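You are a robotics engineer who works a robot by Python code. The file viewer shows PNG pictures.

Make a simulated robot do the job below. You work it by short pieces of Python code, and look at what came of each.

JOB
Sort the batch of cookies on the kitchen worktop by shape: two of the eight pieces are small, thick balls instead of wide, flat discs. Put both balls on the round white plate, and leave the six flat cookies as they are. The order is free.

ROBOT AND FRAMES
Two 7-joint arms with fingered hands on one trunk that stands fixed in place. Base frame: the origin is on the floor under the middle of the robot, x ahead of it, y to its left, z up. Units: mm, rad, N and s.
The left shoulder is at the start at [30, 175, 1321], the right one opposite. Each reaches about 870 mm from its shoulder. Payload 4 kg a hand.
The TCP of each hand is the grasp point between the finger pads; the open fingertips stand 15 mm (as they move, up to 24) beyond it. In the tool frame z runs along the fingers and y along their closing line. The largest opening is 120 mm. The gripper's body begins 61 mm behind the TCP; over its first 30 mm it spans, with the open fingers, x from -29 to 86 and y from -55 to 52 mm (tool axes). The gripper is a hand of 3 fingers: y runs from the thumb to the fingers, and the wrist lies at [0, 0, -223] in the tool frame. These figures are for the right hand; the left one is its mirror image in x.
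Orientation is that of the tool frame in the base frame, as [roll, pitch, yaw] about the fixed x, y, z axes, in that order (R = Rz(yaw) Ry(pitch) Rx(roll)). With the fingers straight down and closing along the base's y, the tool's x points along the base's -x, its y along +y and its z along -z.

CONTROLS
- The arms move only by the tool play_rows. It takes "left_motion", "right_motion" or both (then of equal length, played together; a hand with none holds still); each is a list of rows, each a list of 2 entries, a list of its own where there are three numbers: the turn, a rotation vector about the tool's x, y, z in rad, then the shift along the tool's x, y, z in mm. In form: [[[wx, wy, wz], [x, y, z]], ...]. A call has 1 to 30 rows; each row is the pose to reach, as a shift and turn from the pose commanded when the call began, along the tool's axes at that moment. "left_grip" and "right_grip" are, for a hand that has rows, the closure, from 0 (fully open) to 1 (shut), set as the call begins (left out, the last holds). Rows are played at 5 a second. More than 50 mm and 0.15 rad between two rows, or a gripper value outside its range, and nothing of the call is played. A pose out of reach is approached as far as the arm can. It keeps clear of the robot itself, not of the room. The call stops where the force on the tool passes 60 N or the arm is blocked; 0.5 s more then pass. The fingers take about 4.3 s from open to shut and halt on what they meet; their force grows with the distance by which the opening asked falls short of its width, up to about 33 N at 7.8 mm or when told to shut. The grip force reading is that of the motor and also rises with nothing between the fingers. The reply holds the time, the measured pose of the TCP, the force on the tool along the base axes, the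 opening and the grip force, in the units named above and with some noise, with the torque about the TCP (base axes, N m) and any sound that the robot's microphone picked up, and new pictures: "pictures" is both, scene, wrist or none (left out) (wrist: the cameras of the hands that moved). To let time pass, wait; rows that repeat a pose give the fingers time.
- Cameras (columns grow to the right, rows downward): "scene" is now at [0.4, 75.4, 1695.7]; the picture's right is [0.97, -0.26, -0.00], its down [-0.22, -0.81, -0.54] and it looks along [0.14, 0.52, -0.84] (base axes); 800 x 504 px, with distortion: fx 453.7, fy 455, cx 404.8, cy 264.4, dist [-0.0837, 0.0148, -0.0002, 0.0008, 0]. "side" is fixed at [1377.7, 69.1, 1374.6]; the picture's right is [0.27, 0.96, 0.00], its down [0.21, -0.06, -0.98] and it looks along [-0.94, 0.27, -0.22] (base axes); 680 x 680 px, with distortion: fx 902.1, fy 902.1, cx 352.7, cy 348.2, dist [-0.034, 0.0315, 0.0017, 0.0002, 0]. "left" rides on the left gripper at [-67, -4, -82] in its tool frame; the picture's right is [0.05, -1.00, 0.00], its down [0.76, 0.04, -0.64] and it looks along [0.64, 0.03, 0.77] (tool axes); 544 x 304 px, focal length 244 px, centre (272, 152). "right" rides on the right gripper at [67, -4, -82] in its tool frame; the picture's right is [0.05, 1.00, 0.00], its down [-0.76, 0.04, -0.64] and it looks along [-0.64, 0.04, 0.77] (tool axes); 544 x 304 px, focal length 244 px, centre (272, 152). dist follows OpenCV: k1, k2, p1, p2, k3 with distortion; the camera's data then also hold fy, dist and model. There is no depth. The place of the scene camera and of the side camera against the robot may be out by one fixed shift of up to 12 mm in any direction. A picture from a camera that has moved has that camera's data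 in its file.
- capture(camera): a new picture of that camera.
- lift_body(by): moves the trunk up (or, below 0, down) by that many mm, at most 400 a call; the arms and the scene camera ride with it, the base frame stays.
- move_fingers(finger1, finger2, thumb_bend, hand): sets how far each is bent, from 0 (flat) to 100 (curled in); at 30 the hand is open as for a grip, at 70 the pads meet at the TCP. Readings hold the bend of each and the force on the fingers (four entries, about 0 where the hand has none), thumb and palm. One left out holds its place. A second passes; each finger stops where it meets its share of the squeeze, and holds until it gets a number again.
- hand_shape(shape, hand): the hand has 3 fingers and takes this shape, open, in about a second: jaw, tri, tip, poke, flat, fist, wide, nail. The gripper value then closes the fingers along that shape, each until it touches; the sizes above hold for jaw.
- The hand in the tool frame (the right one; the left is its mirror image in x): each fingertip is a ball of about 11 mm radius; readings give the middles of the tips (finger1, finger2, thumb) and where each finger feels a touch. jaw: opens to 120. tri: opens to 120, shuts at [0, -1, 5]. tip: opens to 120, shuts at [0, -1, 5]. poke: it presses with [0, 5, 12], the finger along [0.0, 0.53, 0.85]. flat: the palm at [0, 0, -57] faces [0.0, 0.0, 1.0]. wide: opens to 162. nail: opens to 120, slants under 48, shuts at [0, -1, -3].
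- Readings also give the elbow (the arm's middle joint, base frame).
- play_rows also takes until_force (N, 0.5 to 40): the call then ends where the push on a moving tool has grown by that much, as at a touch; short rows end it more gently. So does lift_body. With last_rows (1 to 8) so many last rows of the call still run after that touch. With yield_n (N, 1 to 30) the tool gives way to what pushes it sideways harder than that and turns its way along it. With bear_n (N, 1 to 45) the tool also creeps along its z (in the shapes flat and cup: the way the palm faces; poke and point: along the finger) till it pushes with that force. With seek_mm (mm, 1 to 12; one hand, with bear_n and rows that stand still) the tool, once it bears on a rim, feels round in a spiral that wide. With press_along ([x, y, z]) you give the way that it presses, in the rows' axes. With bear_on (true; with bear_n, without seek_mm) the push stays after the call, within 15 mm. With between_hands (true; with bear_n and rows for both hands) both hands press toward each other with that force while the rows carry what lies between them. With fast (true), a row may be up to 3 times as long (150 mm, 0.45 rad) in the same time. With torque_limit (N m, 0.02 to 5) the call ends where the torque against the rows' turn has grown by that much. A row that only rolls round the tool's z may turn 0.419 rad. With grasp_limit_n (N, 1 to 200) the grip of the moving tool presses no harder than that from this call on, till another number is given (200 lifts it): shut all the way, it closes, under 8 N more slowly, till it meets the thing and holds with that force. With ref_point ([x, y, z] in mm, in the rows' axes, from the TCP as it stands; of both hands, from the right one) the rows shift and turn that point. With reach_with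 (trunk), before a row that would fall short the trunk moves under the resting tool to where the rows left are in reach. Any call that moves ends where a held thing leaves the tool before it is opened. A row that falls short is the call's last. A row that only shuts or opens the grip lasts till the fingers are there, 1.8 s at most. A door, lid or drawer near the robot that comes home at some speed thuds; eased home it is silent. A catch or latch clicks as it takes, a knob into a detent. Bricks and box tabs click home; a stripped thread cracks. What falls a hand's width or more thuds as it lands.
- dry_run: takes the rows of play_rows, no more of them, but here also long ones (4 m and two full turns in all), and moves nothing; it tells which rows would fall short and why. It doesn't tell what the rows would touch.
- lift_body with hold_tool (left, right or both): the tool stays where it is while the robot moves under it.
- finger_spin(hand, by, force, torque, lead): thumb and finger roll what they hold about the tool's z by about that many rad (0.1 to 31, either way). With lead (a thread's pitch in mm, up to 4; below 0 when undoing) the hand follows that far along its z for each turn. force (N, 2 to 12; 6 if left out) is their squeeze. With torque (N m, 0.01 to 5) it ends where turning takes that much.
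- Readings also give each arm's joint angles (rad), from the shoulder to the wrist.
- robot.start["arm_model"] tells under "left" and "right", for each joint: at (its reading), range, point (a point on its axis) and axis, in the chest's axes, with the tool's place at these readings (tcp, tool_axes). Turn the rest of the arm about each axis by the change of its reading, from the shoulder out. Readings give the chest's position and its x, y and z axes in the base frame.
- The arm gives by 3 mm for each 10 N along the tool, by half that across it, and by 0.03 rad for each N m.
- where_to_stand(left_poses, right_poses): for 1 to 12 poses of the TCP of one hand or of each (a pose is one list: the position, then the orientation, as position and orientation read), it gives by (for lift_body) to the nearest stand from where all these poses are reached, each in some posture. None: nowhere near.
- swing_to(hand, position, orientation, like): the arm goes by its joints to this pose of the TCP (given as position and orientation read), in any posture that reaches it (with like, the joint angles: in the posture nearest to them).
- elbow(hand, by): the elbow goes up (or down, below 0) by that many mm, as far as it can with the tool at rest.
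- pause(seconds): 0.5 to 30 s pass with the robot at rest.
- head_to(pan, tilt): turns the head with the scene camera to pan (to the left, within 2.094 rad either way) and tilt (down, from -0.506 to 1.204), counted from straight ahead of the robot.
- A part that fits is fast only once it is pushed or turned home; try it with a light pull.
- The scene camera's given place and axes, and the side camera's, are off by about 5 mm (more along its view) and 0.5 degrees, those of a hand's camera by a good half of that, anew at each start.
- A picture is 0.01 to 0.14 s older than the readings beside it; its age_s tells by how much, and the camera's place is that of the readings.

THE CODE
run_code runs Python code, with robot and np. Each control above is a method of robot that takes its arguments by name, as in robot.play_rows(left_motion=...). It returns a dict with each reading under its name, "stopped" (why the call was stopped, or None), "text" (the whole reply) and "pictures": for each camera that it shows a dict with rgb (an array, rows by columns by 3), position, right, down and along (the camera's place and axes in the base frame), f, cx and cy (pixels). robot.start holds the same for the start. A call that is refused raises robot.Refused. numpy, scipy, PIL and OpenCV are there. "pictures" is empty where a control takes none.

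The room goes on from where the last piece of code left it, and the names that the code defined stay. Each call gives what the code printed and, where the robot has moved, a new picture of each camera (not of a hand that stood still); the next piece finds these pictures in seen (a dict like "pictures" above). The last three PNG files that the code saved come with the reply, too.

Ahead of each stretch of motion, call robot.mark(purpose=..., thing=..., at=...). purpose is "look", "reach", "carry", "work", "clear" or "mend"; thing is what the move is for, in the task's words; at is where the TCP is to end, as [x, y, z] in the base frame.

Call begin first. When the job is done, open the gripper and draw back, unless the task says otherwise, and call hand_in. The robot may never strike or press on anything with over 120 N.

Request:
begin()

```text
The code runs in /workdir/runs/start0.
t: 0.0
left_position: [36.3, 459.3, 1153.5]
left_orientation: [-3.141, -0.001, -3.142]
left_ft_force: [-0.4, 0.5, 0.0]
left_torque: [0.03, -0.01, -0.01]
left_grip_width: 120.0
left_grasp_force: 0.1
left_shape: jaw
left_bend: [30.0, 30.0, 30.0]
left_finger forces: [0.0, 0.2, 0.1, 0.1, 0.1, 0.0]
left_fingertips: [[-15.1, 70.8, 5.1], [14.8, 71.2, 4.8], [0.9, -72.6, 2.7]]
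left_joint angles: [1.077, -0.122, -0.442, 2.438, -0.15, 0.469, 0.169]
left_elbow: [11.9, 288.5, 1636.6]
right_position: [485.2, 60.5, 1225.5]
right_orientation: [-3.142, -0.001, 3.141]
right_ft_force: [-0.3, 0.9, -0.3]
right_torque: [0.0, 0.02, -0.01]
right_grip_width: 119.9
right_grasp_force: 0.0
right_shape: jaw
right_bend: [30.0, 30.0, 30.0]
right_finger forces: [0.1, 0.1, 0.0, 0.0, 0.1, 0.1]
right_fingertips: [[15.1, 69.5, 4.5], [-15.5, 69.6, 5.1], [-0.1, -72.1, 2.8]]
right_joint angles: [-0.592, 0.81, -0.105, 1.443, -0.258, 1.08, -0.915]
right_elbow: [255.8, -109.4, 1562.4]
trunk travel left (down, up): [-383.0, 157.0]
chest position: [1.4, 0.2, 1321.0]
chest axes: [[1.0, 0.0004, -0.0002], [-0.0004, 1.0, -0.0001], [0.0002, 0.0001, 1.0]]
head pan, tilt: [1.311, 1.002]
at 0 s; pictures: scene, right, left, side
```

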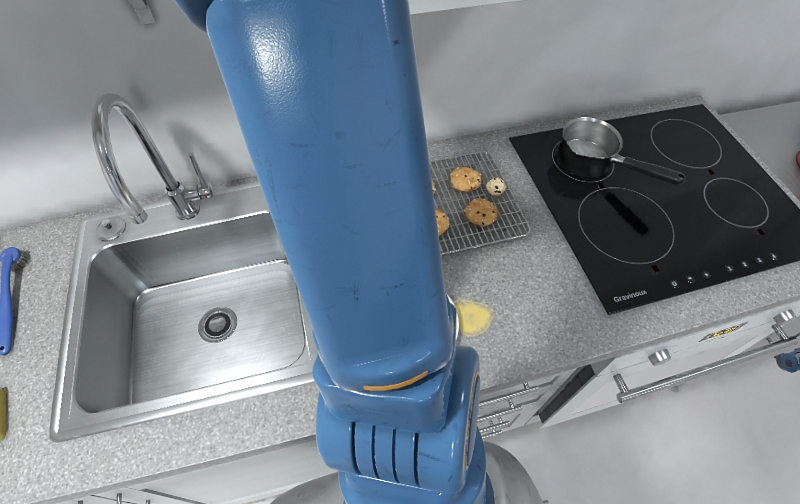

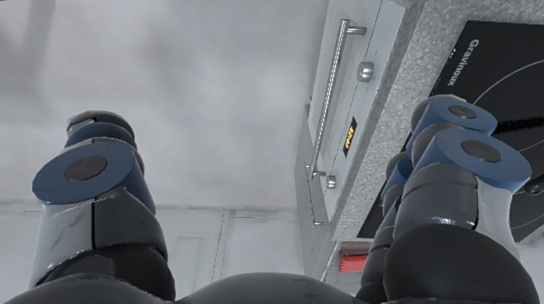

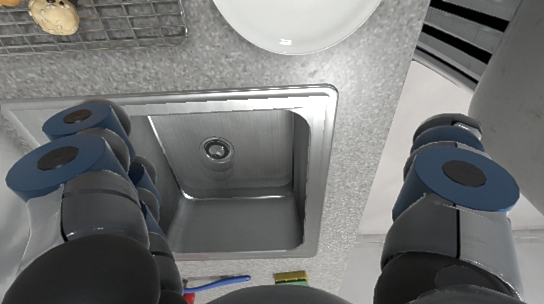

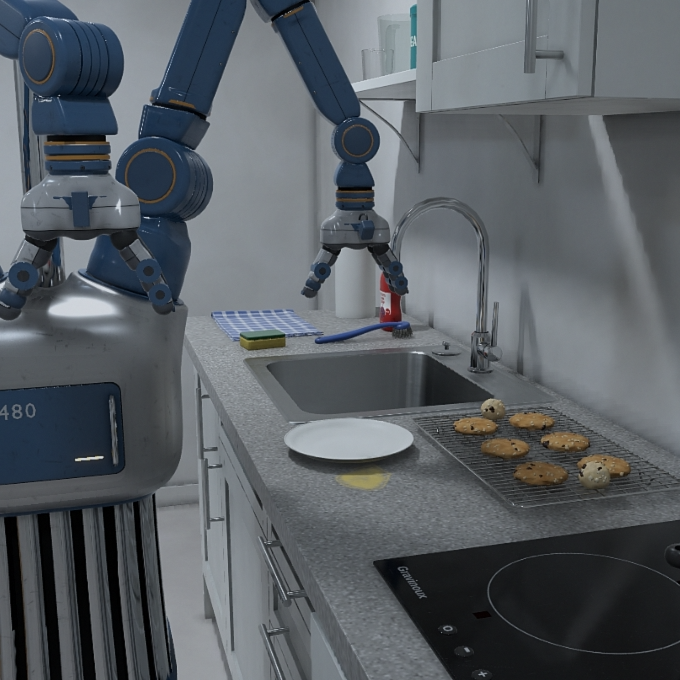

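```python
import cv2, json
from PIL import Image
S=robot.start
print(S.keys())
P=S['pictures']
for k,v in P.items():
    print(k,{a:(b if a!='rgb' else b.shape) for a,b in v.items()})
print(json.dumps(S['arm_model'],default=lambda o:o.tolist())[:4000])
def crop(p,box,sc,name):
    im=Image.fromarray(p['rgb'] if isinstance(p,dict) else p).crop(box)
    im=im.resize((int(im.width*sc),int(im.height*sc)),Image.BICUBIC); im.save(name)
crop(P['side'],(400,380,680,520),5,'a.png')
crop(P['scene'],(400,130,560,360),5,'b.png')
crop(P['left'],(0,0,544,150),2.5,'c.png')
```

```text
dict_keys(['stopped', 'text', 't', 'left_position', 'left_orientation', 'left_ft_force', 'left_torque', 'left_grip_width', 'left_grasp_force', 'left_shape', 'left_bend', 'left_finger forces', 'left_fingertips', 'left_joint angles', 'left_elbow', 'right_position', 'right_orientation', 'right_ft_force', 'right_torque', 'right_grip_width', 'right_grasp_force', 'right_shape', 'right_bend', 'right_finger forces', 'right_fingertips', 'right_joint angles', 'right_elbow', 'trunk travel left (down, up)', 'chest position', 'chest axes', 'head pan, tilt', 'pictures', 'arm_model'])
scene {'position': array([4.0000e-01, 7.5400e+01, 1.6957e+03]), 'right': array([ 9.664e-01, -2.571e-01, -2.000e-04]), 'down': array([-0.2166, -0.814 , -0.539 ]), 'along': array([ 0.1384,  0.5209, -0.8423]), 'f': 453.7, 'cx': 404.8, 'cy': 264.4, 'fy': 455.0, 'dist': array([-0.0837,  0.0148, -0.0002,  0.0008,  0.    ]), 'model': 'radial', 'age_s': 0.051, 'rgb': (504, 800, 3)}
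right {'position': array([ 418.4,   57.1, 1306.7]), 'right': array([-5.330e-02,  9.986e-01,  1.000e-04]), 'down': array([0.7656, 0.0408, 0.6421]), 'along': array([ 0.6412,  0.0344, -0.7666]), 'f': 243.5, 'cx': 272.0, 'cy': 152.0, 'age_s': 0.038, 'rgb': (304, 544, 3)}
left {'position': array([ 104.7,  454. , 1236.1]), 'right': array([-5.310e-02, -9.986e-01, -6.000e-04]), 'down': array([-0.7649,  0.0403,  0.6429]), 'along': array([-0.6419,  0.0346, -0.766 ]), 'f': 243.5, 'cx': 272.0, 'cy': 152.0, 'age_s': 0.032, 'rgb': (304, 544, 3)}
side {'position': array([1377.7,   69.1, 1374.6]), 'right': array([0.2721, 0.9623, 0.    ]), 'down': array([ 0.2134, -0.0604, -0.9751]), 'along': array([-0.9383,  0.2653, -0.2218]), 'f': 902.1, 'cx': 352.7, 'cy': 348.2, 'fy': 902.1, 'dist': array([-0.034 ,  0.0315,  0.0017,  0.0002,  0.    ]), 'model': 'radial', 'age_s': 0.027, 'rgb': (680, 680, 3)}
{"left": {"at": [1.07687, -0.12217, -0.44139, 2.43735, -0.1508, 0.46897, 0.16895], "range": [[-2.25147, 2.25147], [-1.46608, 2.05949], [-2.56563, 2.56563], [0.03491, 2.56563], [-2.86234, 2.86234], [-2.00713, 2.00713], [-3.00197, 3.00197]], "point": [[29.7, 120.1, -150.1], [29.7, 174.9, 0.2], [23.9, 198.8, 97.0], [12.2, 289.6, 314.2], [19.7, 365.6, 242.6], [35.6, 458.7, 56.3], [35.6, 458.7, -13.7]], "axis": [[-0.0002, 0.3428, 0.9394], [-0.8805, 0.4453, -0.1627], [0.058, -0.2395, -0.9692], [-0.9971, 0.0341, -0.0681], [-0.0762, -0.4456, 0.892], [-0.9858, 0.1681, -0.0002], [-0.0002, -0.0001, 1.0]], "slides": [false, false, false, false, false, false, false], "tcp": [35.6, 458.7, -166.3], "tool_axes": [[-1.0, 0.0, -0.0002], [0.0, 1.0, 0.0001], [0.0002, 0.0001, -1.0]]}, "right": {"at": [-0.59167, 0.81018, -0.10542, 1.44391, -0.25831, 1.07966, -0.91508], "range": [[-2.25147, 2.25147], [-1.46608, 2.05949],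 [-2.56563, 2.56563], [0.03491, 2.56563], [-2.86234, 2.86234], [-2.00713, 2.00713], [-3.00197, 3.00197]], "point": [[29.7, -120.2, -150.1], [29.7, -175.1, 0.2], [89.7, -160.8, 78.7], [252.3, -108.6, 241.1], [339.7, -53.0, 225.5], [485.6, 59.4, 127.0], [485.7, 59.4, 57.0]], "axis": [[0.0002, 0.343, -0.9394], [-0.5578, 0.7797, 0.2845], [0.6011, 0.1431, 0.7863], [-0.4944, 0.8395, 0.2253], [0.6988, 0.5381, -0.4713], [-0.6101, 0.7924, 0.0], [0.0002, 0.0002, -1.0]], "slides": [false, false, false, false, false, false, false], "tcp": [485.7, 59.4, -95.5], "tool_axes": [[-1.0, -0.0004, -0.0002], [-0.0004, 1.0, 0.0001], [0.0002, 0.0002, -1.0]]}}
at 0 s; pictures: a.png, b.png, c.png
```

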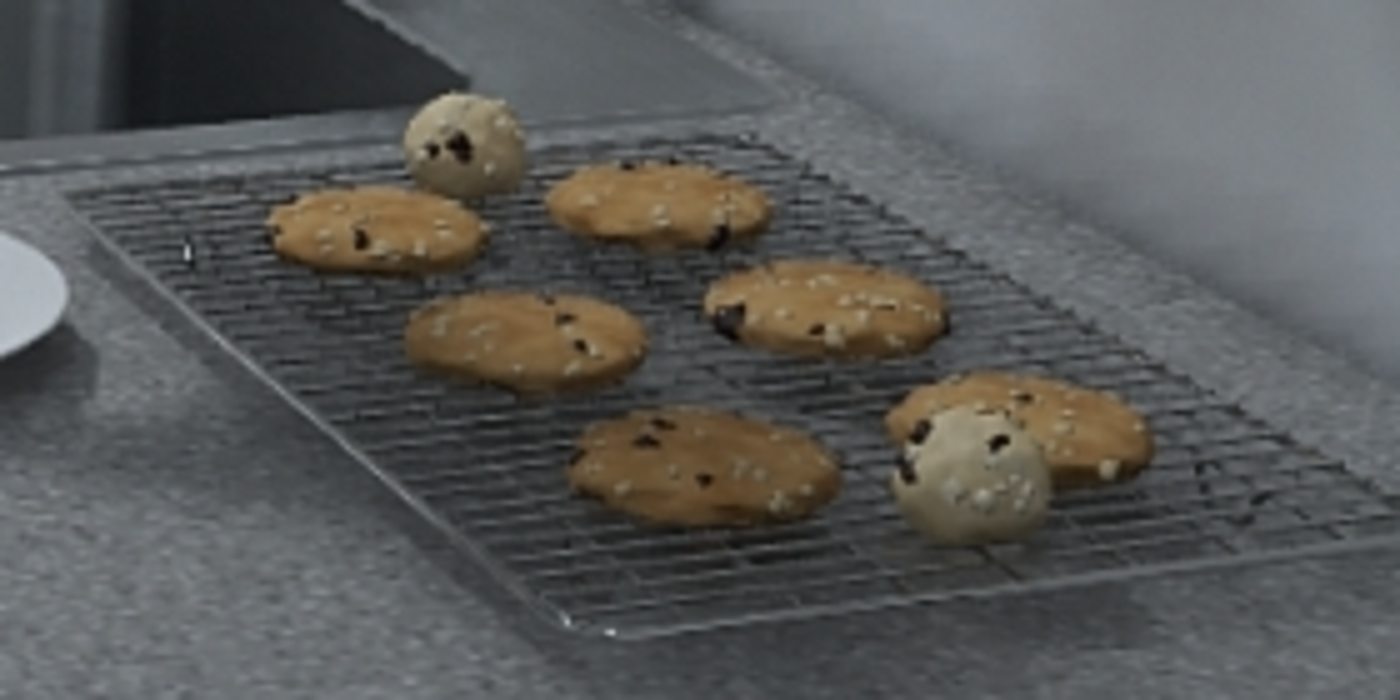

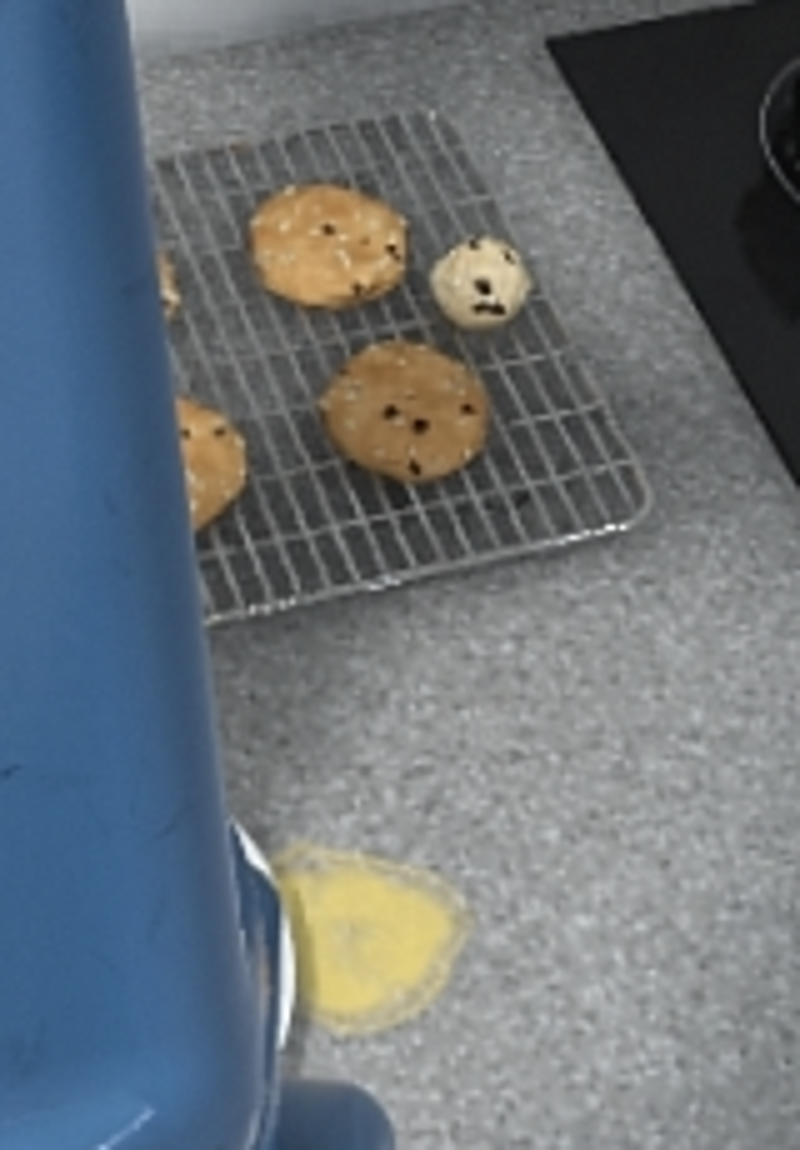

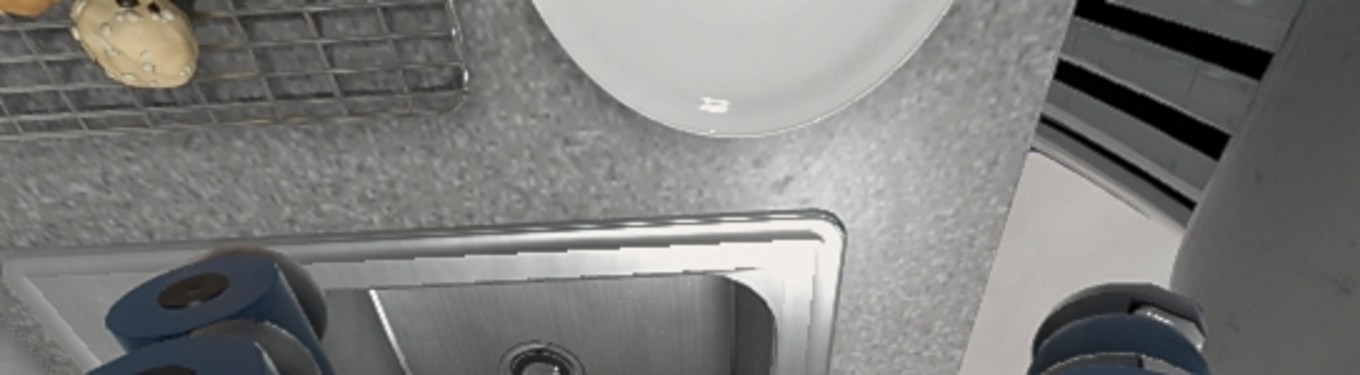

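```python
from scipy.spatial.transform import Rotation as Rot
np.set_printoptions(precision=1,suppress=True)
def Kd(p):
    K=np.array([[p['f'],0,p['cx']],[0,p.get('fy',p['f']),p['cy']],[0,0,1.]]); return K,np.array(p.get('dist',np.zeros(5)),float)
def ray(p,uv):
    K,d=Kd(p); n=cv2.undistortPoints(np.array([[uv]],float),K,d)[0,0]
    v=n[0]*np.array(p['right'])+n[1]*np.array(p['down'])+np.array(p['along'])
    return np.array(p['position'],float),v/np.linalg.norm(v)
def proj(p,X):
    X=np.atleast_2d(X)-p['position']; K,d=Kd(p)
    c=np.stack([X@p['right'],X@p['down'],X@p['along']],1)
    return cv2.projectPoints(c,np.zeros(3),np.zeros(3),K,d)[0][:,0]
def tri(*rs):
    A=np.zeros((3,3));b=np.zeros(3)
    for o,v in rs:
        M=np.eye(3)-np.outer(v,v);A+=M;b+=M@o
    X=np.linalg.solve(A,b)
    return X,[round(float(np.linalg.norm(np.cross(X-o,v))),1) for o,v in rs]
def onz(p,uv,z):
    o,v=ray(p,uv); return o+v*(z-o[2])/v[2]
sd=lambda u,v:(400+u/5-.5,380+v/5-.5)
sc=lambda u,v:(400+u/5-.5,130+v/5-.5)
lf=lambda u,v:(u/2.5-.5,v/2.5-.5)
B1=tri(ray(P['side'],sd(466,146)),ray(P['left'],lf(136,36)));print('B1',B1)
B2=tri(ray(P['side'],sd(971,476)),ray(P['scene'],sc(481,283)));print('B2',B2)
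for B,w in((B1,123),(B2,160)):
    print('dia',np.dot(B[0]-P['side']['position'],P['side']['along'])*w/5/902)
print('c',tri(ray(P['side'],sd(705,465)),ray(P['scene'],sc(407,410))))
print('c',tri(ray(P['side'],sd(1020,428)),ray(P['scene'],sc(329,244))))
print('rack corner',tri(ray(P['side'],sd(590,632)),ray(P['scene'],sc(645,520))))
print('hob corner',tri(ray(P['side'],(374,561)),ray(P['scene'],(608,314))))
print('yellow',tri(ray(P['side'],(364,478)),ray(P['scene'],(472,317))))
for uv in [(378,228),(660,203),(527,338),(827,308),(705,465),(1020,428)]:
    print(onz(P['side'],sd(*uv),B2[0][2]-10))
crop(P['side'],(270,400,430,500),7,'a.png')
crop(P['side'],(300,0,680,380),3,'b.png')
```

```text
B1 (array([ 63.6, 682.9, 947.6]), [1.9, 1.9])
B2 (array([372.6, 688.1, 943.1]), [0.1, 0.1])
dia 40.65227382862798
dia 42.67920038888064
c (array([320.1, 636.7, 932.2]), [0.4, 0.4])
c (array([318.8, 736.1, 932.9]), [0.2, 0.2])
rack corner (array([401.7, 561.8, 924. ]), [1.4, 1.4])
hob corner (array([480.7, 347.3, 914.5]), [0.4, 0.4])
yellow (array([222.9, 412. , 912. ]), [0.2, 0.2])
[ 99.  634.9 933.1]
[ 99.4 734.4 933.1]
[210.7 634.7 933.1]
[210.3 734.6 933.1]
[321.7 636.1 933.1]
[319.6 735.3 933.1]
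at 0 s; pictures: a.png, b.png
```

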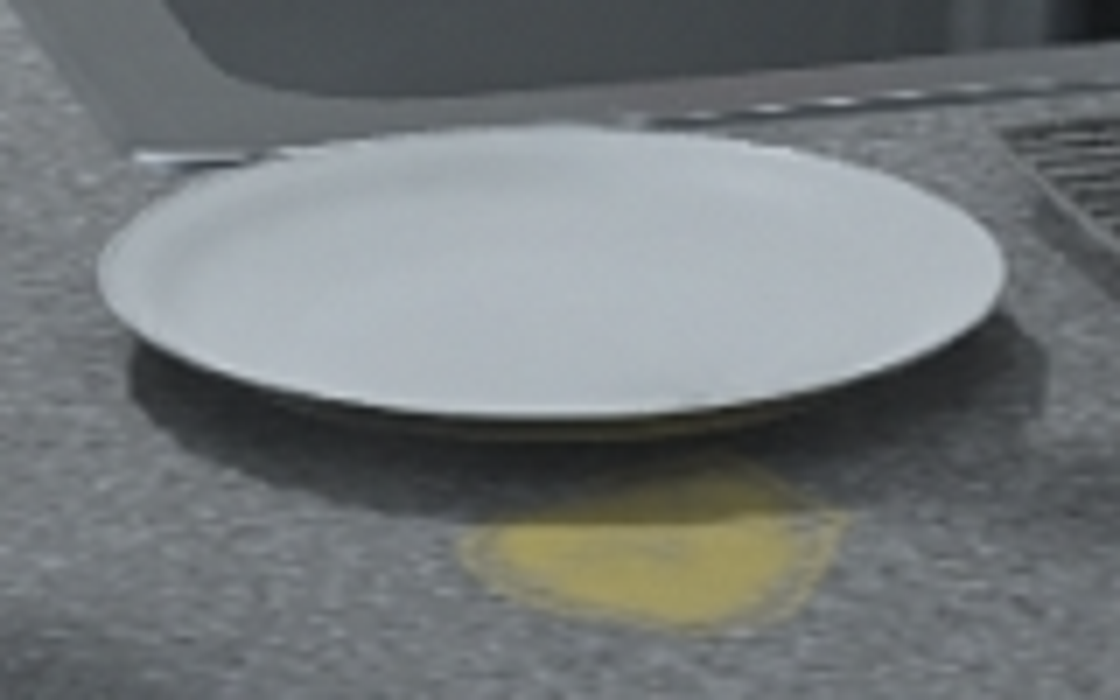

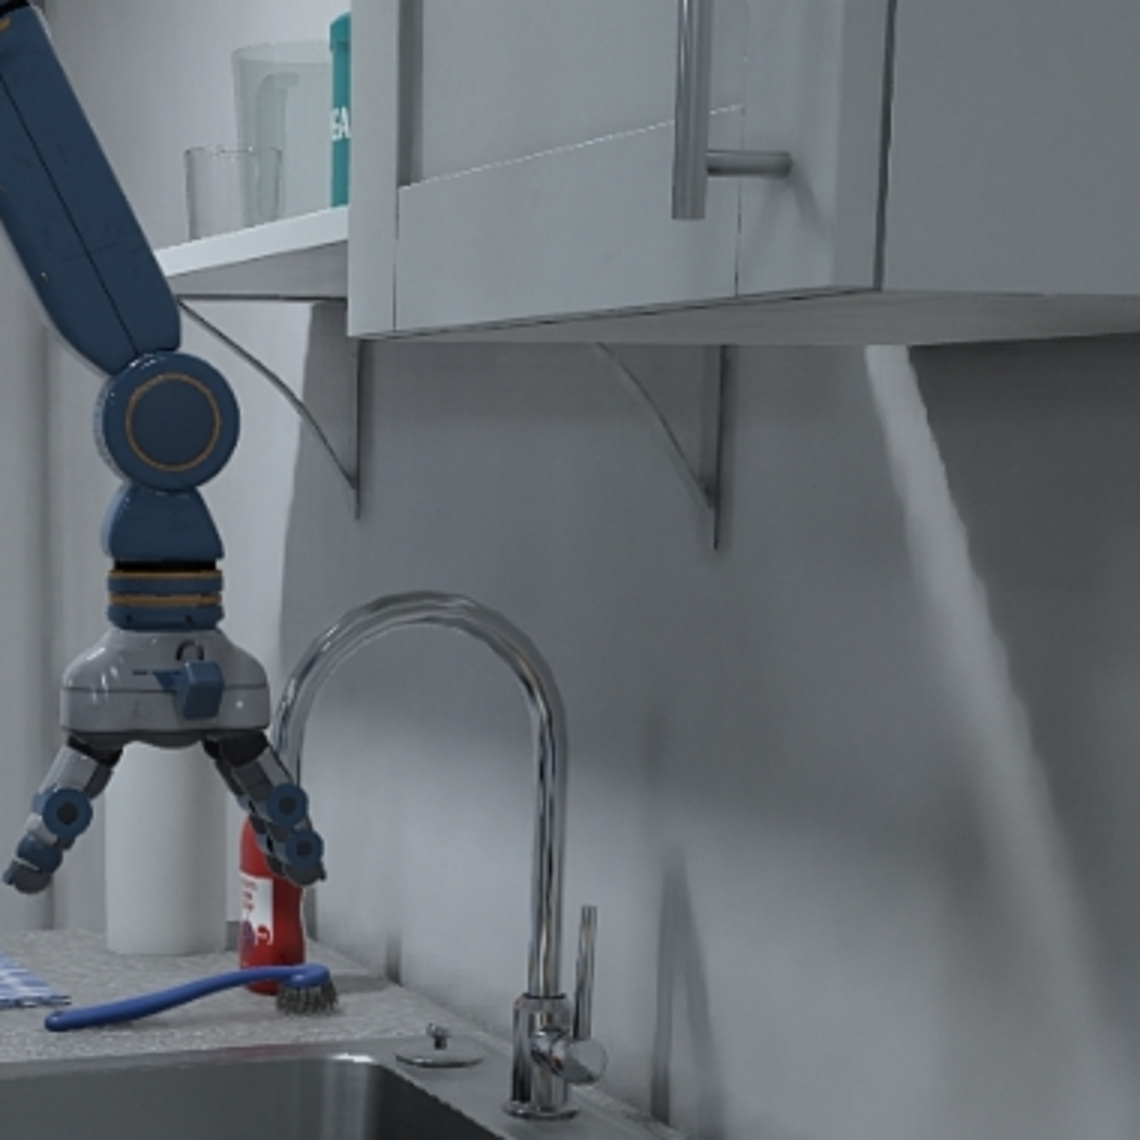

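```python
from scipy.optimize import least_squares
s7=lambda u,v:(270+u/7-.5,400+v/7-.5)
rimS=[s7(*q) for q in [(98,272),(130,215),(250,168),(400,135),(560,125),(750,143),(900,182),(985,230),(1005,270),(970,325),(850,378),(700,408),(550,417),(400,408),(250,376),(140,325)]]
rimL=[lf(*q) for q in [(532,0),(570,60),(620,105),(680,131),(740,137),(800,126),(860,96),(910,55),(952,0)]]
def res(x):
    return [np.linalg.norm(onz(P['side'],u,x[2])[:2]-x[:2])-x[3] for u in rimS]+[np.linalg.norm(onz(P['left'],u,x[2])[:2]-x[:2])-x[3] for u in rimL]
r=least_squares(res,[100,420,930,100]);print('plate',r.x,np.array(r.fun))
print('tap base',tri(ray(P['side'],(480,370)),ray(P['scene'],(188,211))))
print('tap top',tri(ray(P['side'],(441,202)),ray(P['scene'],(102,105))))
print('wall',onz(P['scene'],(470,134),912),onz(P['scene'],(20,225),912),onz(P['side'],(610,413),912))
print('front',onz(P['scene'],(600,355),912),onz(P['scene'],(200,462),912))
for uv in [(416,112),(578,96),(593,96),(529,72),(600,115),(680,111),(680,98)]:
    o,v=ray(P['side'],uv)
    print(uv,[o+v*(y-o[1])/v[1] for y in (520,560,600,890)])
for uv in [(412,14),(520,1)]:
    o,v=ray(P['scene'],uv)
    print(uv,[o+v*(z-o[2])/v[2] for z in (1400,1420,1450)])
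crop(P['scene'],(0,0,800,260),2,'a.png')
```

```text
plate [101.7 424.9 933.3  98.9] [ 2.7  3.6 -0.1  1.9  2.4 -1.3 -2.5 -1.6 -1.3 -1.5 -1.4  0.2  1.3  1.4
  0.2  0.5  2.6  3.1  2.6  0.7 -1.1 -2.3 -3.2 -3.2 -3.9]
tap base (array([-309.2,  823.4,  912.6]), [0.9, 0.9])
tap top (array([-303.1,  729.6, 1267. ]), [6.5, 6.5])
wall [389.6 896.  912. ] [-706.3  894.2  912. ] [ 38.1 918.7 912. ]
front [426.7 275.7 912. ] [-296.4  274.3  912. ]
(416, 112) [array([ 117.4,  520. , 1419.1]), array([   5.6,  560. , 1423.1]), array([-106.2,  600. , 1427. ]), array([-916.8,  890. , 1455.7])]
(578, 96) [array([ 577.1,  520. , 1419.7]), array([ 506.1,  560. , 1423.7]), array([ 435.1,  600. , 1427.7]), array([ -79.8,  890. , 1456.8])]
(593, 96) [array([ 604.9,  520. , 1418.4]), array([ 536.3,  560. , 1422.3]), array([ 467.7,  600. , 1426.2]), array([ -29.3,  890. , 1454.4])]
(529, 72) [array([ 471.3,  520. , 1449.4]), array([ 390.9,  560. , 1456. ]), array([ 310.5,  600. , 1462.7]), array([-272.5,  890. , 1510.8])]
(600, 115) [array([ 619.1,  520. , 1400.8]), array([ 551.8,  560. , 1403.2]), array([ 484.5,  600. , 1405.5]), array([  -3.5,  890. , 1422.4])]
(680, 111) [array([ 739.5,  520. , 1400.7]), array([ 682.8,  560. , 1403. ]), array([ 626.2,  600. , 1405.3]), array([ 215.7,  890. , 1422.1])]
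(680, 98) [array([ 738.2,  520. , 1410.7]), array([ 681.5,  560. , 1414. ]), array([ 624.8,  600. , 1417.2]), array([ 213.5,  890. , 1440.4])]
(412, 14) [array([ 152.1,  611.8, 1400. ]), array([ 141.9,  575.5, 1420. ]), array([ 126.5,  521.1, 1450. ])]
(520, 1) [array([ 296.8,  610.2, 1400. ]), array([ 276.8,  574.1, 1420. ]), array([ 246.7,  519.8, 1450. ])]
at 0 s; pictures: a.png
```

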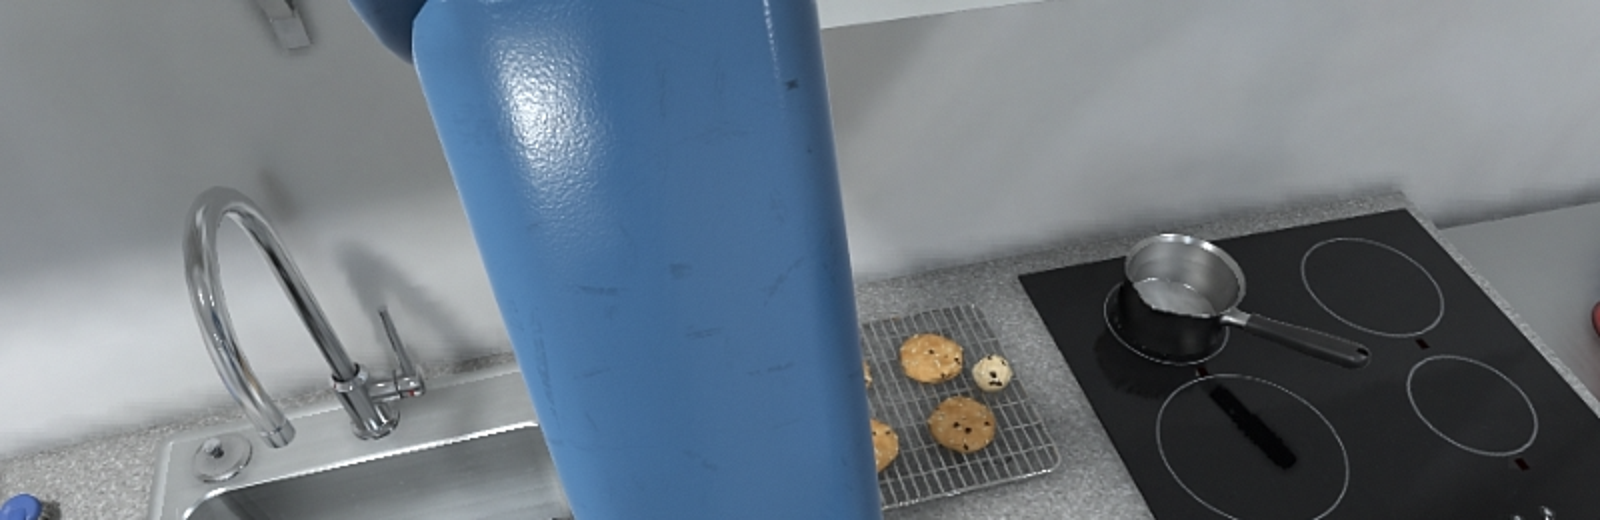

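```python
for uv in [(187,310),(181,450),(160,490)]:
    o,v=ray(P['side'],uv); print(uv,[o+v*(x-o[0])/v[0] for x in (-100,0,100)])
AM=S['arm_model']['left']
at=np.array(AM['at']);pts=np.array(AM['point']);axs=np.array(AM['axis']);rng=np.array(AM['range'])
def fk(q):
    R=np.eye(3);t=np.zeros(3);Ps=[];As=[]
    for i in range(7):
        Ps.append(R@pts[i]+t);As.append(R@axs[i])
        Ri=Rot.from_rotvec(axs[i]/np.linalg.norm(axs[i])*(q[i]-at[i])).as_matrix()
        t=t+R@(pts[i]-Ri@pts[i]);R=R@Ri
    return R@np.array(AM['tcp'])+t,R@np.array(AM['tool_axes']).T,np.array(Ps),np.array(As)
R0=np.diag([-1.,1,-1])
def Rz(deg): return Rot.from_euler('z',deg,degrees=True).as_matrix()@R0
def ik(p,R,q0,ch):
    def f(q):
        t,Rr,_,_=fk(q)
        return np.r_[t+ch-p,300*Rot.from_matrix(Rr@R.T).as_rotvec(),1.0*(q-q0)]
    r=least_squares(f,np.clip(q0,rng[:,0]+1e-3,rng[:,1]-1e-3),bounds=(rng[:,0],rng[:,1]));return r.x,np.linalg.norm(r.fun[:6])
def clear(q,ch):
    t,R,Ps,As=fk(q);Ps=Ps+ch
    L=[Ps[5]+As[4]*s for s in np.linspace(0,307,20)]+[Ps[1]-As[2]*s for s in np.linspace(0,333,20)]+[Ps[3]]
    L=np.array(L);lo=np.array([-15,560,1418]);hi=np.array([510,900,2200])
    return np.linalg.norm(np.maximum(0,np.maximum(lo-L,L-hi)),axis=1).min()
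for dz in (0,-80,-120,-160):
    ch=np.array([1.4,.2,1321+dz]);q=at.copy();print('dz',dz)
    for p,y in [([64,683,1040],90),([64,683,955],90),([70,435,1020],0),([70,435,950],0),([373,688,1040],-90),([373,688,955],-90),([135,435,950],-90)]:
        q,e=ik(np.array(p,float),Rz(y),q,ch)
        print(p,y,[round(a,2) for a in q],'err %.1f'%e,'elbow',fk(q)[2][3]+ch,'axis clearance %.0f'%clear(q,ch))
def eul(R): return Rot.from_matrix(R).as_euler('xyz').tolist()
print(robot.where_to_stand(left_poses=[[64,683,955]+eul(Rz(90)),[70,435,950]+eul(Rz(0)),[373,688,955]+eul(Rz(-90))]))
d=robot.dry_run(left_motion=[[[0,0,-np.pi/2],(R0.T@(np.array([64,683,1040])-S['left_position'])).tolist()]]);print(d)
```

```text
(187, 310) [array([-100. ,  203.7, 1107.3]), array([   0. ,  194.6, 1125.4]), array([ 100. ,  185.5, 1143.5])]
(181, 450) [array([-100. ,  183.9,  866.9]), array([  0. , 176.2, 901.3]), array([100. , 168.4, 935.6])]
(160, 490) [array([-100. ,  145.6,  798.8]), array([  0. , 140.4, 837.8]), array([100. , 135.2, 876.7])]
dz 0
[64, 683, 1040] 90 [np.float64(1.17), np.float64(0.66), np.float64(-0.49), np.float64(1.53), np.float64(0.44), np.float64(0.7), np.float64(1.33)] err 0.0 elbow [ 103.4  462.9 1476.2] axis clearance 7
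[64, 683, 955] 90 [np.float64(1.25), np.float64(0.85), np.float64(-0.41), np.float64(1.44), np.float64(0.5), np.float64(0.59), np.float64(1.29)] err 0.0 elbow [ 102.9  488.4 1414.8] axis clearance 27
[70, 435, 1020] 0 [np.float64(1.25), np.float64(0.37), np.float64(-0.2), np.float64(2.49), np.float64(-0.34), np.float64(-0.06), np.float64(0.49)] err 0.0 elbow [  72.7  414.7 1551.2] axis clearance 110
[70, 435, 950] 0 [np.float64(1.24), np.float64(0.63), np.float64(-0.22), np.float64(2.39), np.float64(-0.3), np.float64(-0.23), np.float64(0.48)] err 0.0 elbow [  96.6  462.7 1479.5] axis clearance 63
[373, 688, 1040] -90 [np.float64(1.02), np.float64(1.0), np.float64(0.13), np.float64(0.78), np.float64(-0.35), np.float64(1.09), np.float64(-0.85)] err 0.0 elbow [ 191.4  464.1 1374.7] axis clearance 54
[373, 688, 955] -90 [np.float64(1.04), np.float64(1.22), np.float64(0.13), np.float64(0.6), np.float64(-0.35), np.float64(1.05), np.float64(-0.87)] err 0.0 elbow [ 201.   462.9 1301.7] axis clearance 115
[135, 435, 950] -90 [np.float64(0.98), np.float64(0.66), np.float64(-0.28), np.float64(2.34), np.float64(-0.24), np.float64(-0.17), np.float64(-0.93)] err 0.0 elbow [ 151.9  443.1 1481.3] axis clearance 84
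dz -80
[64, 683, 1040] 90 [np.float64(1.11), np.float64(0.49), np.float64(-0.56), np.float64(1.54), np.float64(0.34), np.float64(0.84), np.float64(1.39)] err 0.0 elbow [  96.8  434.  1443. ] axis clearance 32
[64, 683, 955] 90 [np.float64(1.19), np.float64(0.66), np.float64(-0.47), np.float64(1.52), np.float64(0.43), np.float64(0.69), np.float64(1.33)] err 0.0 elbow [ 101.9  464.7 1393.4] axis clearance 55
[70, 435, 1020] 0 [np.float64(1.11), np.float64(0.05), np.float64(-0.31), np.float64(2.53), np.float64(-0.17), np.float64(0.22), np.float64(0.32)] err 0.0 elbow [  44.   336.  1534.4] axis clearance 159
[70, 435, 950] 0 [np.float64(1.27), np.float64(0.32), np.float64(-0.17), np.float64(2.5), np.float64(-0.18), np.float64(-0.02), np.float64(0.33)] err 0.0 elbow [  67.1  406.4 1480.5] axis clearance 118
[373, 688, 1040] -90 [np.float64(0.99), np.float64(0.86), np.float64(0.1), np.float64(0.81), np.float64(-0.3), np.float64(1.2), np.float64(-0.86)] err 0.0 elbow [ 186.3  454.3 1341.4] axis clearance 80
[373, 688, 955] -90 [np.float64(1.01), np.float64(1.01), np.float64(0.09), np.float64(0.78), np.float64(-0.31), np.float64(1.08), np.float64(-0.86)] err 0.0 elbow [ 194.5  462.8 1292. ] axis clearance 123
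[135, 435, 950] -90 [np.float64(0.9), np.float64(0.37), np.float64(-0.34), np.float64(2.44), np.float64(-0.34), np.float64(0.03), np.float64(-0.85)] err 0.0 elbow [ 116.1  395.1 1478.7] axis clearance 130
dz -120
[64, 683, 1040] 90 [np.float64(1.08), np.float64(0.42), np.float64(-0.58), np.float64(1.53), np.float64(0.29), np.float64(0.92), np.float64(1.43)] err 0.0 elbow [  91.   419.4 1422.1] axis clearance 48
[64, 683, 955] 90 [np.float64(1.16), np.float64(0.58), np.float64(-0.5), np.float64(1.54), np.float64(0.38), np.float64(0.75), np.float64(1.36)] err 0.0 elbow [  99.1  450.7 1378.7] axis clearance 72
[70, 435, 1020] 0 [np.float64(0.99), np.float64(-0.11), np.float64(-0.4), np.float64(2.52), np.float64(-0.28), np.float64(0.39), np.float64(0.42)] err 0.0 elbow [  18.1  295.  1513.5] axis clearance 179
[70, 435, 950] 0 [np.float64(1.22), np.float64(0.17), np.float64(-0.21), np.float64(2.52), np.float64(-0.15), np.float64(0.11), np.float64(0.3)] err 0.0 elbow [  55.1  367.5 1474.1] axis clearance 150
[373, 688, 1040] -90 [np.float64(0.96), np.float64(0.81), np.float64(0.06), np.float64(0.78), np.float64(-0.27), np.float64(1.28), np.float64(-0.88)] err 0.0 elbow [ 186.2  447.8 1318.1] axis clearance 98
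[373, 688, 955] -90 [np.float64(0.98), np.float64(0.93), np.float64(0.06), np.float64(0.81), np.float64(-0.27), np.float64(1.13), np.float64(-0.87)] err 0.0 elbow [ 192.8  457.8 1278.6] axis clearance 136
[135, 435, 950] -90 [np.float64(0.94), np.float64(0.21), np.float64(-0.26), np.float64(2.47), np.float64(-0.48), np.float64(0.17), np.float64(-0.73)] err 0.0 elbow [  83.9  367.4 1470. ] axis clearance 152
dz -160
[64, 683, 1040] 90 [np.float64(1.06), np.float64(0.36), np.float64(-0.59), np.float64(1.49), np.float64(0.23), np.float64(1.0), np.float64(1.47)] err 0.0 elbow [  84.2  405.7 1398. ] axis clearance 65
[64, 683, 955] 90 [np.float64(1.13), np.float64(0.5), np.float64(-0.53), np.float64(1.54), np.float64(0.33), np.float64(0.82), np.float64(1.4)] err 0.0 elbow [  94.6  436.  1361.1] axis clearance 91
[70, 435, 1020] 0 [np.float64(0.94), np.float64(-0.25), np.float64(-0.4), np.float64(2.49), np.float64(-0.33), np.float64(0.57), np.float64(0.49)] err 0.0 elbow [ -10.3  257.7 1482.9] axis clearance 195
[70, 435, 950] 0 [np.float64(0.98), np.float64(0.01), np.float64(-0.43), np.float64(2.53), np.float64(-0.19), np.float64(0.26), np.float64(0.34)] err 0.0 elbow [  38.9  325.5 1460.2] axis clearance 181
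[373, 688, 1040] -90 [np.float64(0.9), np.float64(0.78), np.float64(-0.06), np.float64(0.72), np.float64(-0.17), np.float64(1.37), np.float64(-0.92)] err 0.0 elbow [ 191.3  439.1 1290.3] axis clearance 118
[373, 688, 955] -90 [np.float64(0.93), np.float64(0.87), np.float64(-0.06), np.float64(0.81), np.float64(-0.17), np.float64(1.18), np.float64(-0.91)] err 0.0 elbow [ 196.1  448.5 1261.5] axis clearance 155
[135, 435, 950] -90 [np.float64(0.99), np.float64(0.06), np.float64(-0.18), np.float64(2.47), np.float64(-0.41), np.float64(0.32), np.float64(-0.79)] err 0.0 elbow [  56.   334.8 1454.3] axis clearance 177
{'stopped': None, 'text': 'by: None', 'by': None, 'pictures': {}}
{'stopped': None, 'text': 'every row is in reach\nleft fingertips at the last pose, as now bent (base frame): [[-7.0, 697.0, 1036.0], [-7.0, 667.0, 1036.0], [136.0, 682.0, 1038.0]]', 'every row is in reach': '', 'left fingertips at the last pose, as now bent (base frame)': [[-7.0, 697.0, 1036.0], [-7.0, 667.0, 1036.0], [136.0, 682.0, 1038.0]], 'pictures': {}}
at 0 s; pictures: scene, side
```

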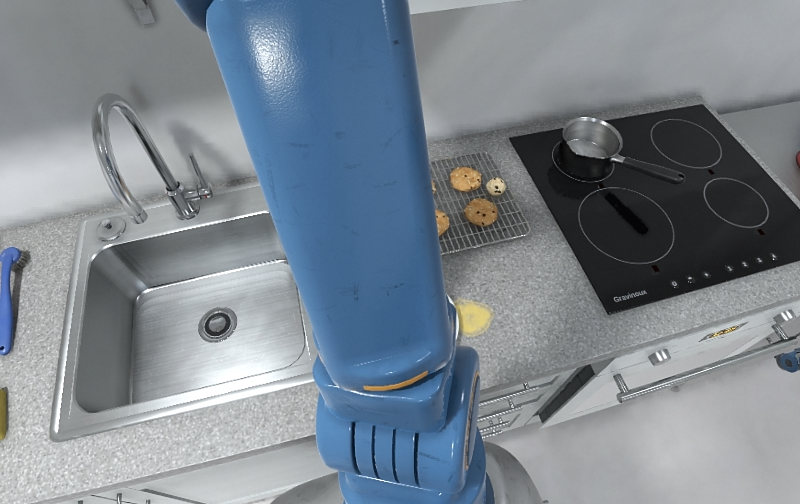

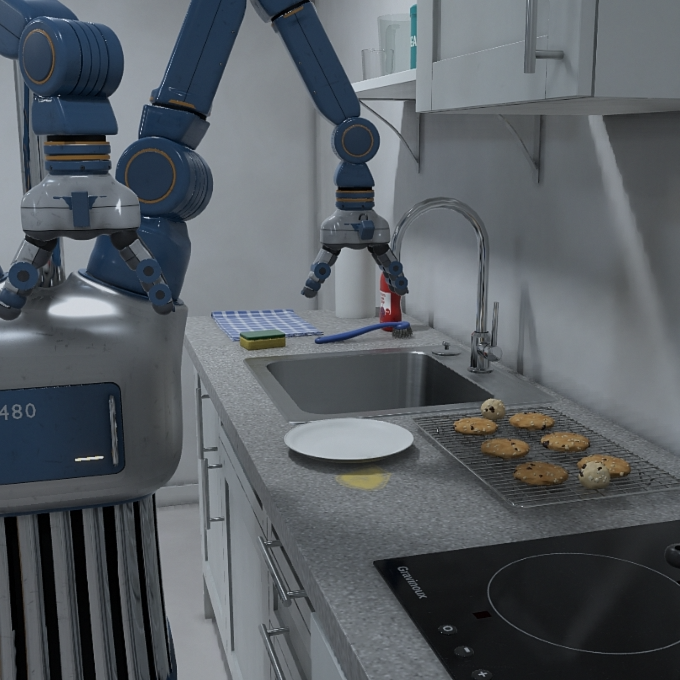

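```python
for p,y in [([64,683,955],90),([70,435,950],0),([75,450,950],0),([75,450,950],45),([75,450,950],90),([373,688,955],-90),([373,688,955],-10),([373,688,1000],-90),([135,440,950],-90),([135,440,950],-45)]:
    print(p,y,robot.where_to_stand(left_poses=[p+eul(Rz(y))])['text'])
print(robot.where_to_stand(left_poses=[[64,683,955]+eul(Rz(90)),[75,450,950]+eul(Rz(0)),[373,688,955]+eul(Rz(-90))])['text'])
for dz in (-150,-180,-220):
    ch=np.array([1.4,.2,1321+dz]);q=at.copy();print('dz',dz)
    for p,y in [([50,570,1010],45),([57,630,1010],70),([64,683,1010],90),([64,683,955],90),([70,570,1000],45),([75,450,990],0),([75,450,950],0),([373,688,1010],-90),([373,688,955],-90),([135,440,950],-90)]:
        q,e=ik(np.array(p,float),Rz(y),q,ch)
        print(p,y,np.round(q,2).tolist(),'err %.1f'%e,'elbow',fk(q)[2][3]+ch,'axis clearance %.0f'%clear(q,ch))
```

```text
[64, 683, 955] 90 by: -100.0
[70, 435, 950] 0 by: 0.0
[75, 450, 950] 0 by: 0.0
[75, 450, 950] 45 by: 0.0
[75, 450, 950] 90 by: 0.0
[373, 688, 955] -90 by: None
[373, 688, 955] -10 by: None
[373, 688, 1000] -90 by: None
[135, 440, 950] -90 by: 0.0
[135, 440, 950] -45 by: 0.0
by: None
dz -150
[50, 570, 1010] 45 [1.06, 0.12, -0.49, 2.03, 0.07, 0.66, 0.77] err 0.0 elbow [  51.2  353.7 1453.6] axis clearance 106
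[57, 630, 1010] 70 [1.06, 0.27, -0.54, 1.78, 0.19, 0.78, 1.12] err 0.0 elbow [  73.7  388.8 1425.4] axis clearance 81
[64, 683, 1010] 90 [1.08, 0.42, -0.58, 1.53, 0.29, 0.92, 1.43] err 0.0 elbow [  91.4  419.4 1392. ] axis clearance 71
[64, 683, 955] 90 [1.13, 0.52, -0.54, 1.54, 0.35, 0.81, 1.38] err 0.0 elbow [  97.5  439.6 1365.4] axis clearance 87
[70, 570, 1000] 45 [1.06, 0.15, -0.44, 2.03, 0.06, 0.63, 0.84] err 0.0 elbow [  57.6  359.8 1449.1] axis clearance 107
[75, 450, 990] 0 [0.98, -0.07, -0.4, 2.46, -0.24, 0.41, 0.39] err 0.0 elbow [  24.2  303.6 1480.2] axis clearance 179
[75, 450, 950] 0 [1.04, 0.07, -0.37, 2.48, -0.12, 0.25, 0.27] err 0.0 elbow [  49.2  341.5 1461.1] axis clearance 166
[373, 688, 1010] -90 [0.92, 0.81, -0.04, 0.78, -0.18, 1.27, -0.91] err 0.0 elbow [ 191.9  443.7 1289.6] axis clearance 126
[373, 688, 955] -90 [0.93, 0.88, -0.04, 0.81, -0.18, 1.16, -0.91] err 0.0 elbow [ 196.2  450.3 1266.4] axis clearance 150
[135, 440, 950] -90 [0.99, 0.1, -0.19, 2.45, -0.41, 0.29, -0.8] err 0.0 elbow [  63.   344.9 1457.9] axis clearance 168
dz -180
[50, 570, 1010] 45 [1.06, 0.05, -0.47, 2.0, 0.01, 0.74, 0.82] err 0.0 elbow [  40.6  336.  1434.6] axis clearance 118
[57, 630, 1010] 70 [1.07, 0.21, -0.51, 1.76, 0.13, 0.85, 1.18] err 0.0 elbow [  64.1  375.1 1407.6] axis clearance 94
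[64, 683, 1010] 90 [1.09, 0.37, -0.55, 1.5, 0.23, 0.98, 1.47] err 0.0 elbow [  82.8  409.1 1374.9] axis clearance 85
[64, 683, 955] 90 [1.13, 0.46, -0.51, 1.54, 0.29, 0.86, 1.43] err 0.0 elbow [  89.7  428.7 1351.7] axis clearance 101
[70, 570, 1000] 45 [1.05, 0.08, -0.43, 2.01, -0.0, 0.72, 0.89] err 0.0 elbow [  46.9  342.4 1430.7] axis clearance 120
[75, 450, 990] 0 [0.96, -0.18, -0.39, 2.44, -0.28, 0.54, 0.44] err 0.0 elbow [   5.   276.8 1459.1] axis clearance 194
[75, 450, 950] 0 [0.97, -0.04, -0.42, 2.47, -0.22, 0.37, 0.37] err 0.0 elbow [  30.4  313.  1446.2] axis clearance 187
[373, 688, 1010] -90 [0.91, 0.78, -0.04, 0.74, -0.19, 1.34, -0.91] err 0.0 elbow [ 190.5  440.8 1268. ] axis clearance 142
[373, 688, 955] -90 [0.93, 0.84, -0.04, 0.8, -0.18, 1.22, -0.91] err 0.0 elbow [ 193.3  446.9 1250.1] axis clearance 164
[135, 440, 950] -90 [1.02, -0.0, -0.14, 2.45, -0.36, 0.4, -0.84] err 0.0 elbow [  45.   319.5 1442.9] axis clearance 188
dz -220
[50, 570, 1010] 45 [1.08, -0.03, -0.42, 1.96, -0.05, 0.86, 0.88] err 0.0 elbow [  28.5  314.5 1405.5] axis clearance 134
[57, 630, 1010] 70 [1.09, 0.14, -0.46, 1.71, 0.06, 0.96, 1.23] err 0.0 elbow [  52.6  358.4 1380.5] axis clearance 111
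[64, 683, 1010] 90 [1.12, 0.3, -0.49, 1.46, 0.16, 1.07, 1.52] err 0.0 elbow [  72.2  396.6 1348.9] axis clearance 104
[64, 683, 955] 90 [1.15, 0.38, -0.47, 1.52, 0.21, 0.94, 1.49] err 0.0 elbow [  79.1  414.5 1330.2] axis clearance 121
[70, 570, 1000] 45 [1.06, -0.01, -0.39, 1.97, -0.06, 0.83, 0.94] err 0.0 elbow [  34.2  321.  1402.5] axis clearance 137
[75, 450, 990] 0 [0.94, -0.3, -0.36, 2.4, -0.3, 0.7, 0.47] err 0.0 elbow [ -17.6  245.1 1424.9] axis clearance 211
[75, 450, 950] 0 [0.94, -0.18, -0.4, 2.44, -0.29, 0.54, 0.44] err 0.0 elbow [   4.1  277.  1418.9] axis clearance 213
[373, 688, 1010] -90 [0.9, 0.77, -0.02, 0.64, -0.2, 1.45, -0.92] err 0.1 elbow [ 190.4  438.3 1233.1] axis clearance 165
[373, 688, 955] -90 [0.92, 0.8, -0.02, 0.76, -0.2, 1.31, -0.91] err 0.0 elbow [ 189.9  443.  1223.8] axis clearance 186
[135, 440, 950] -90 [1.02, -0.13, -0.11, 2.42, -0.31, 0.55, -0.89] err 0.0 elbow [  24.   286.2 1416.9] axis clearance 213
at 0 s; pictures: scene, side
```

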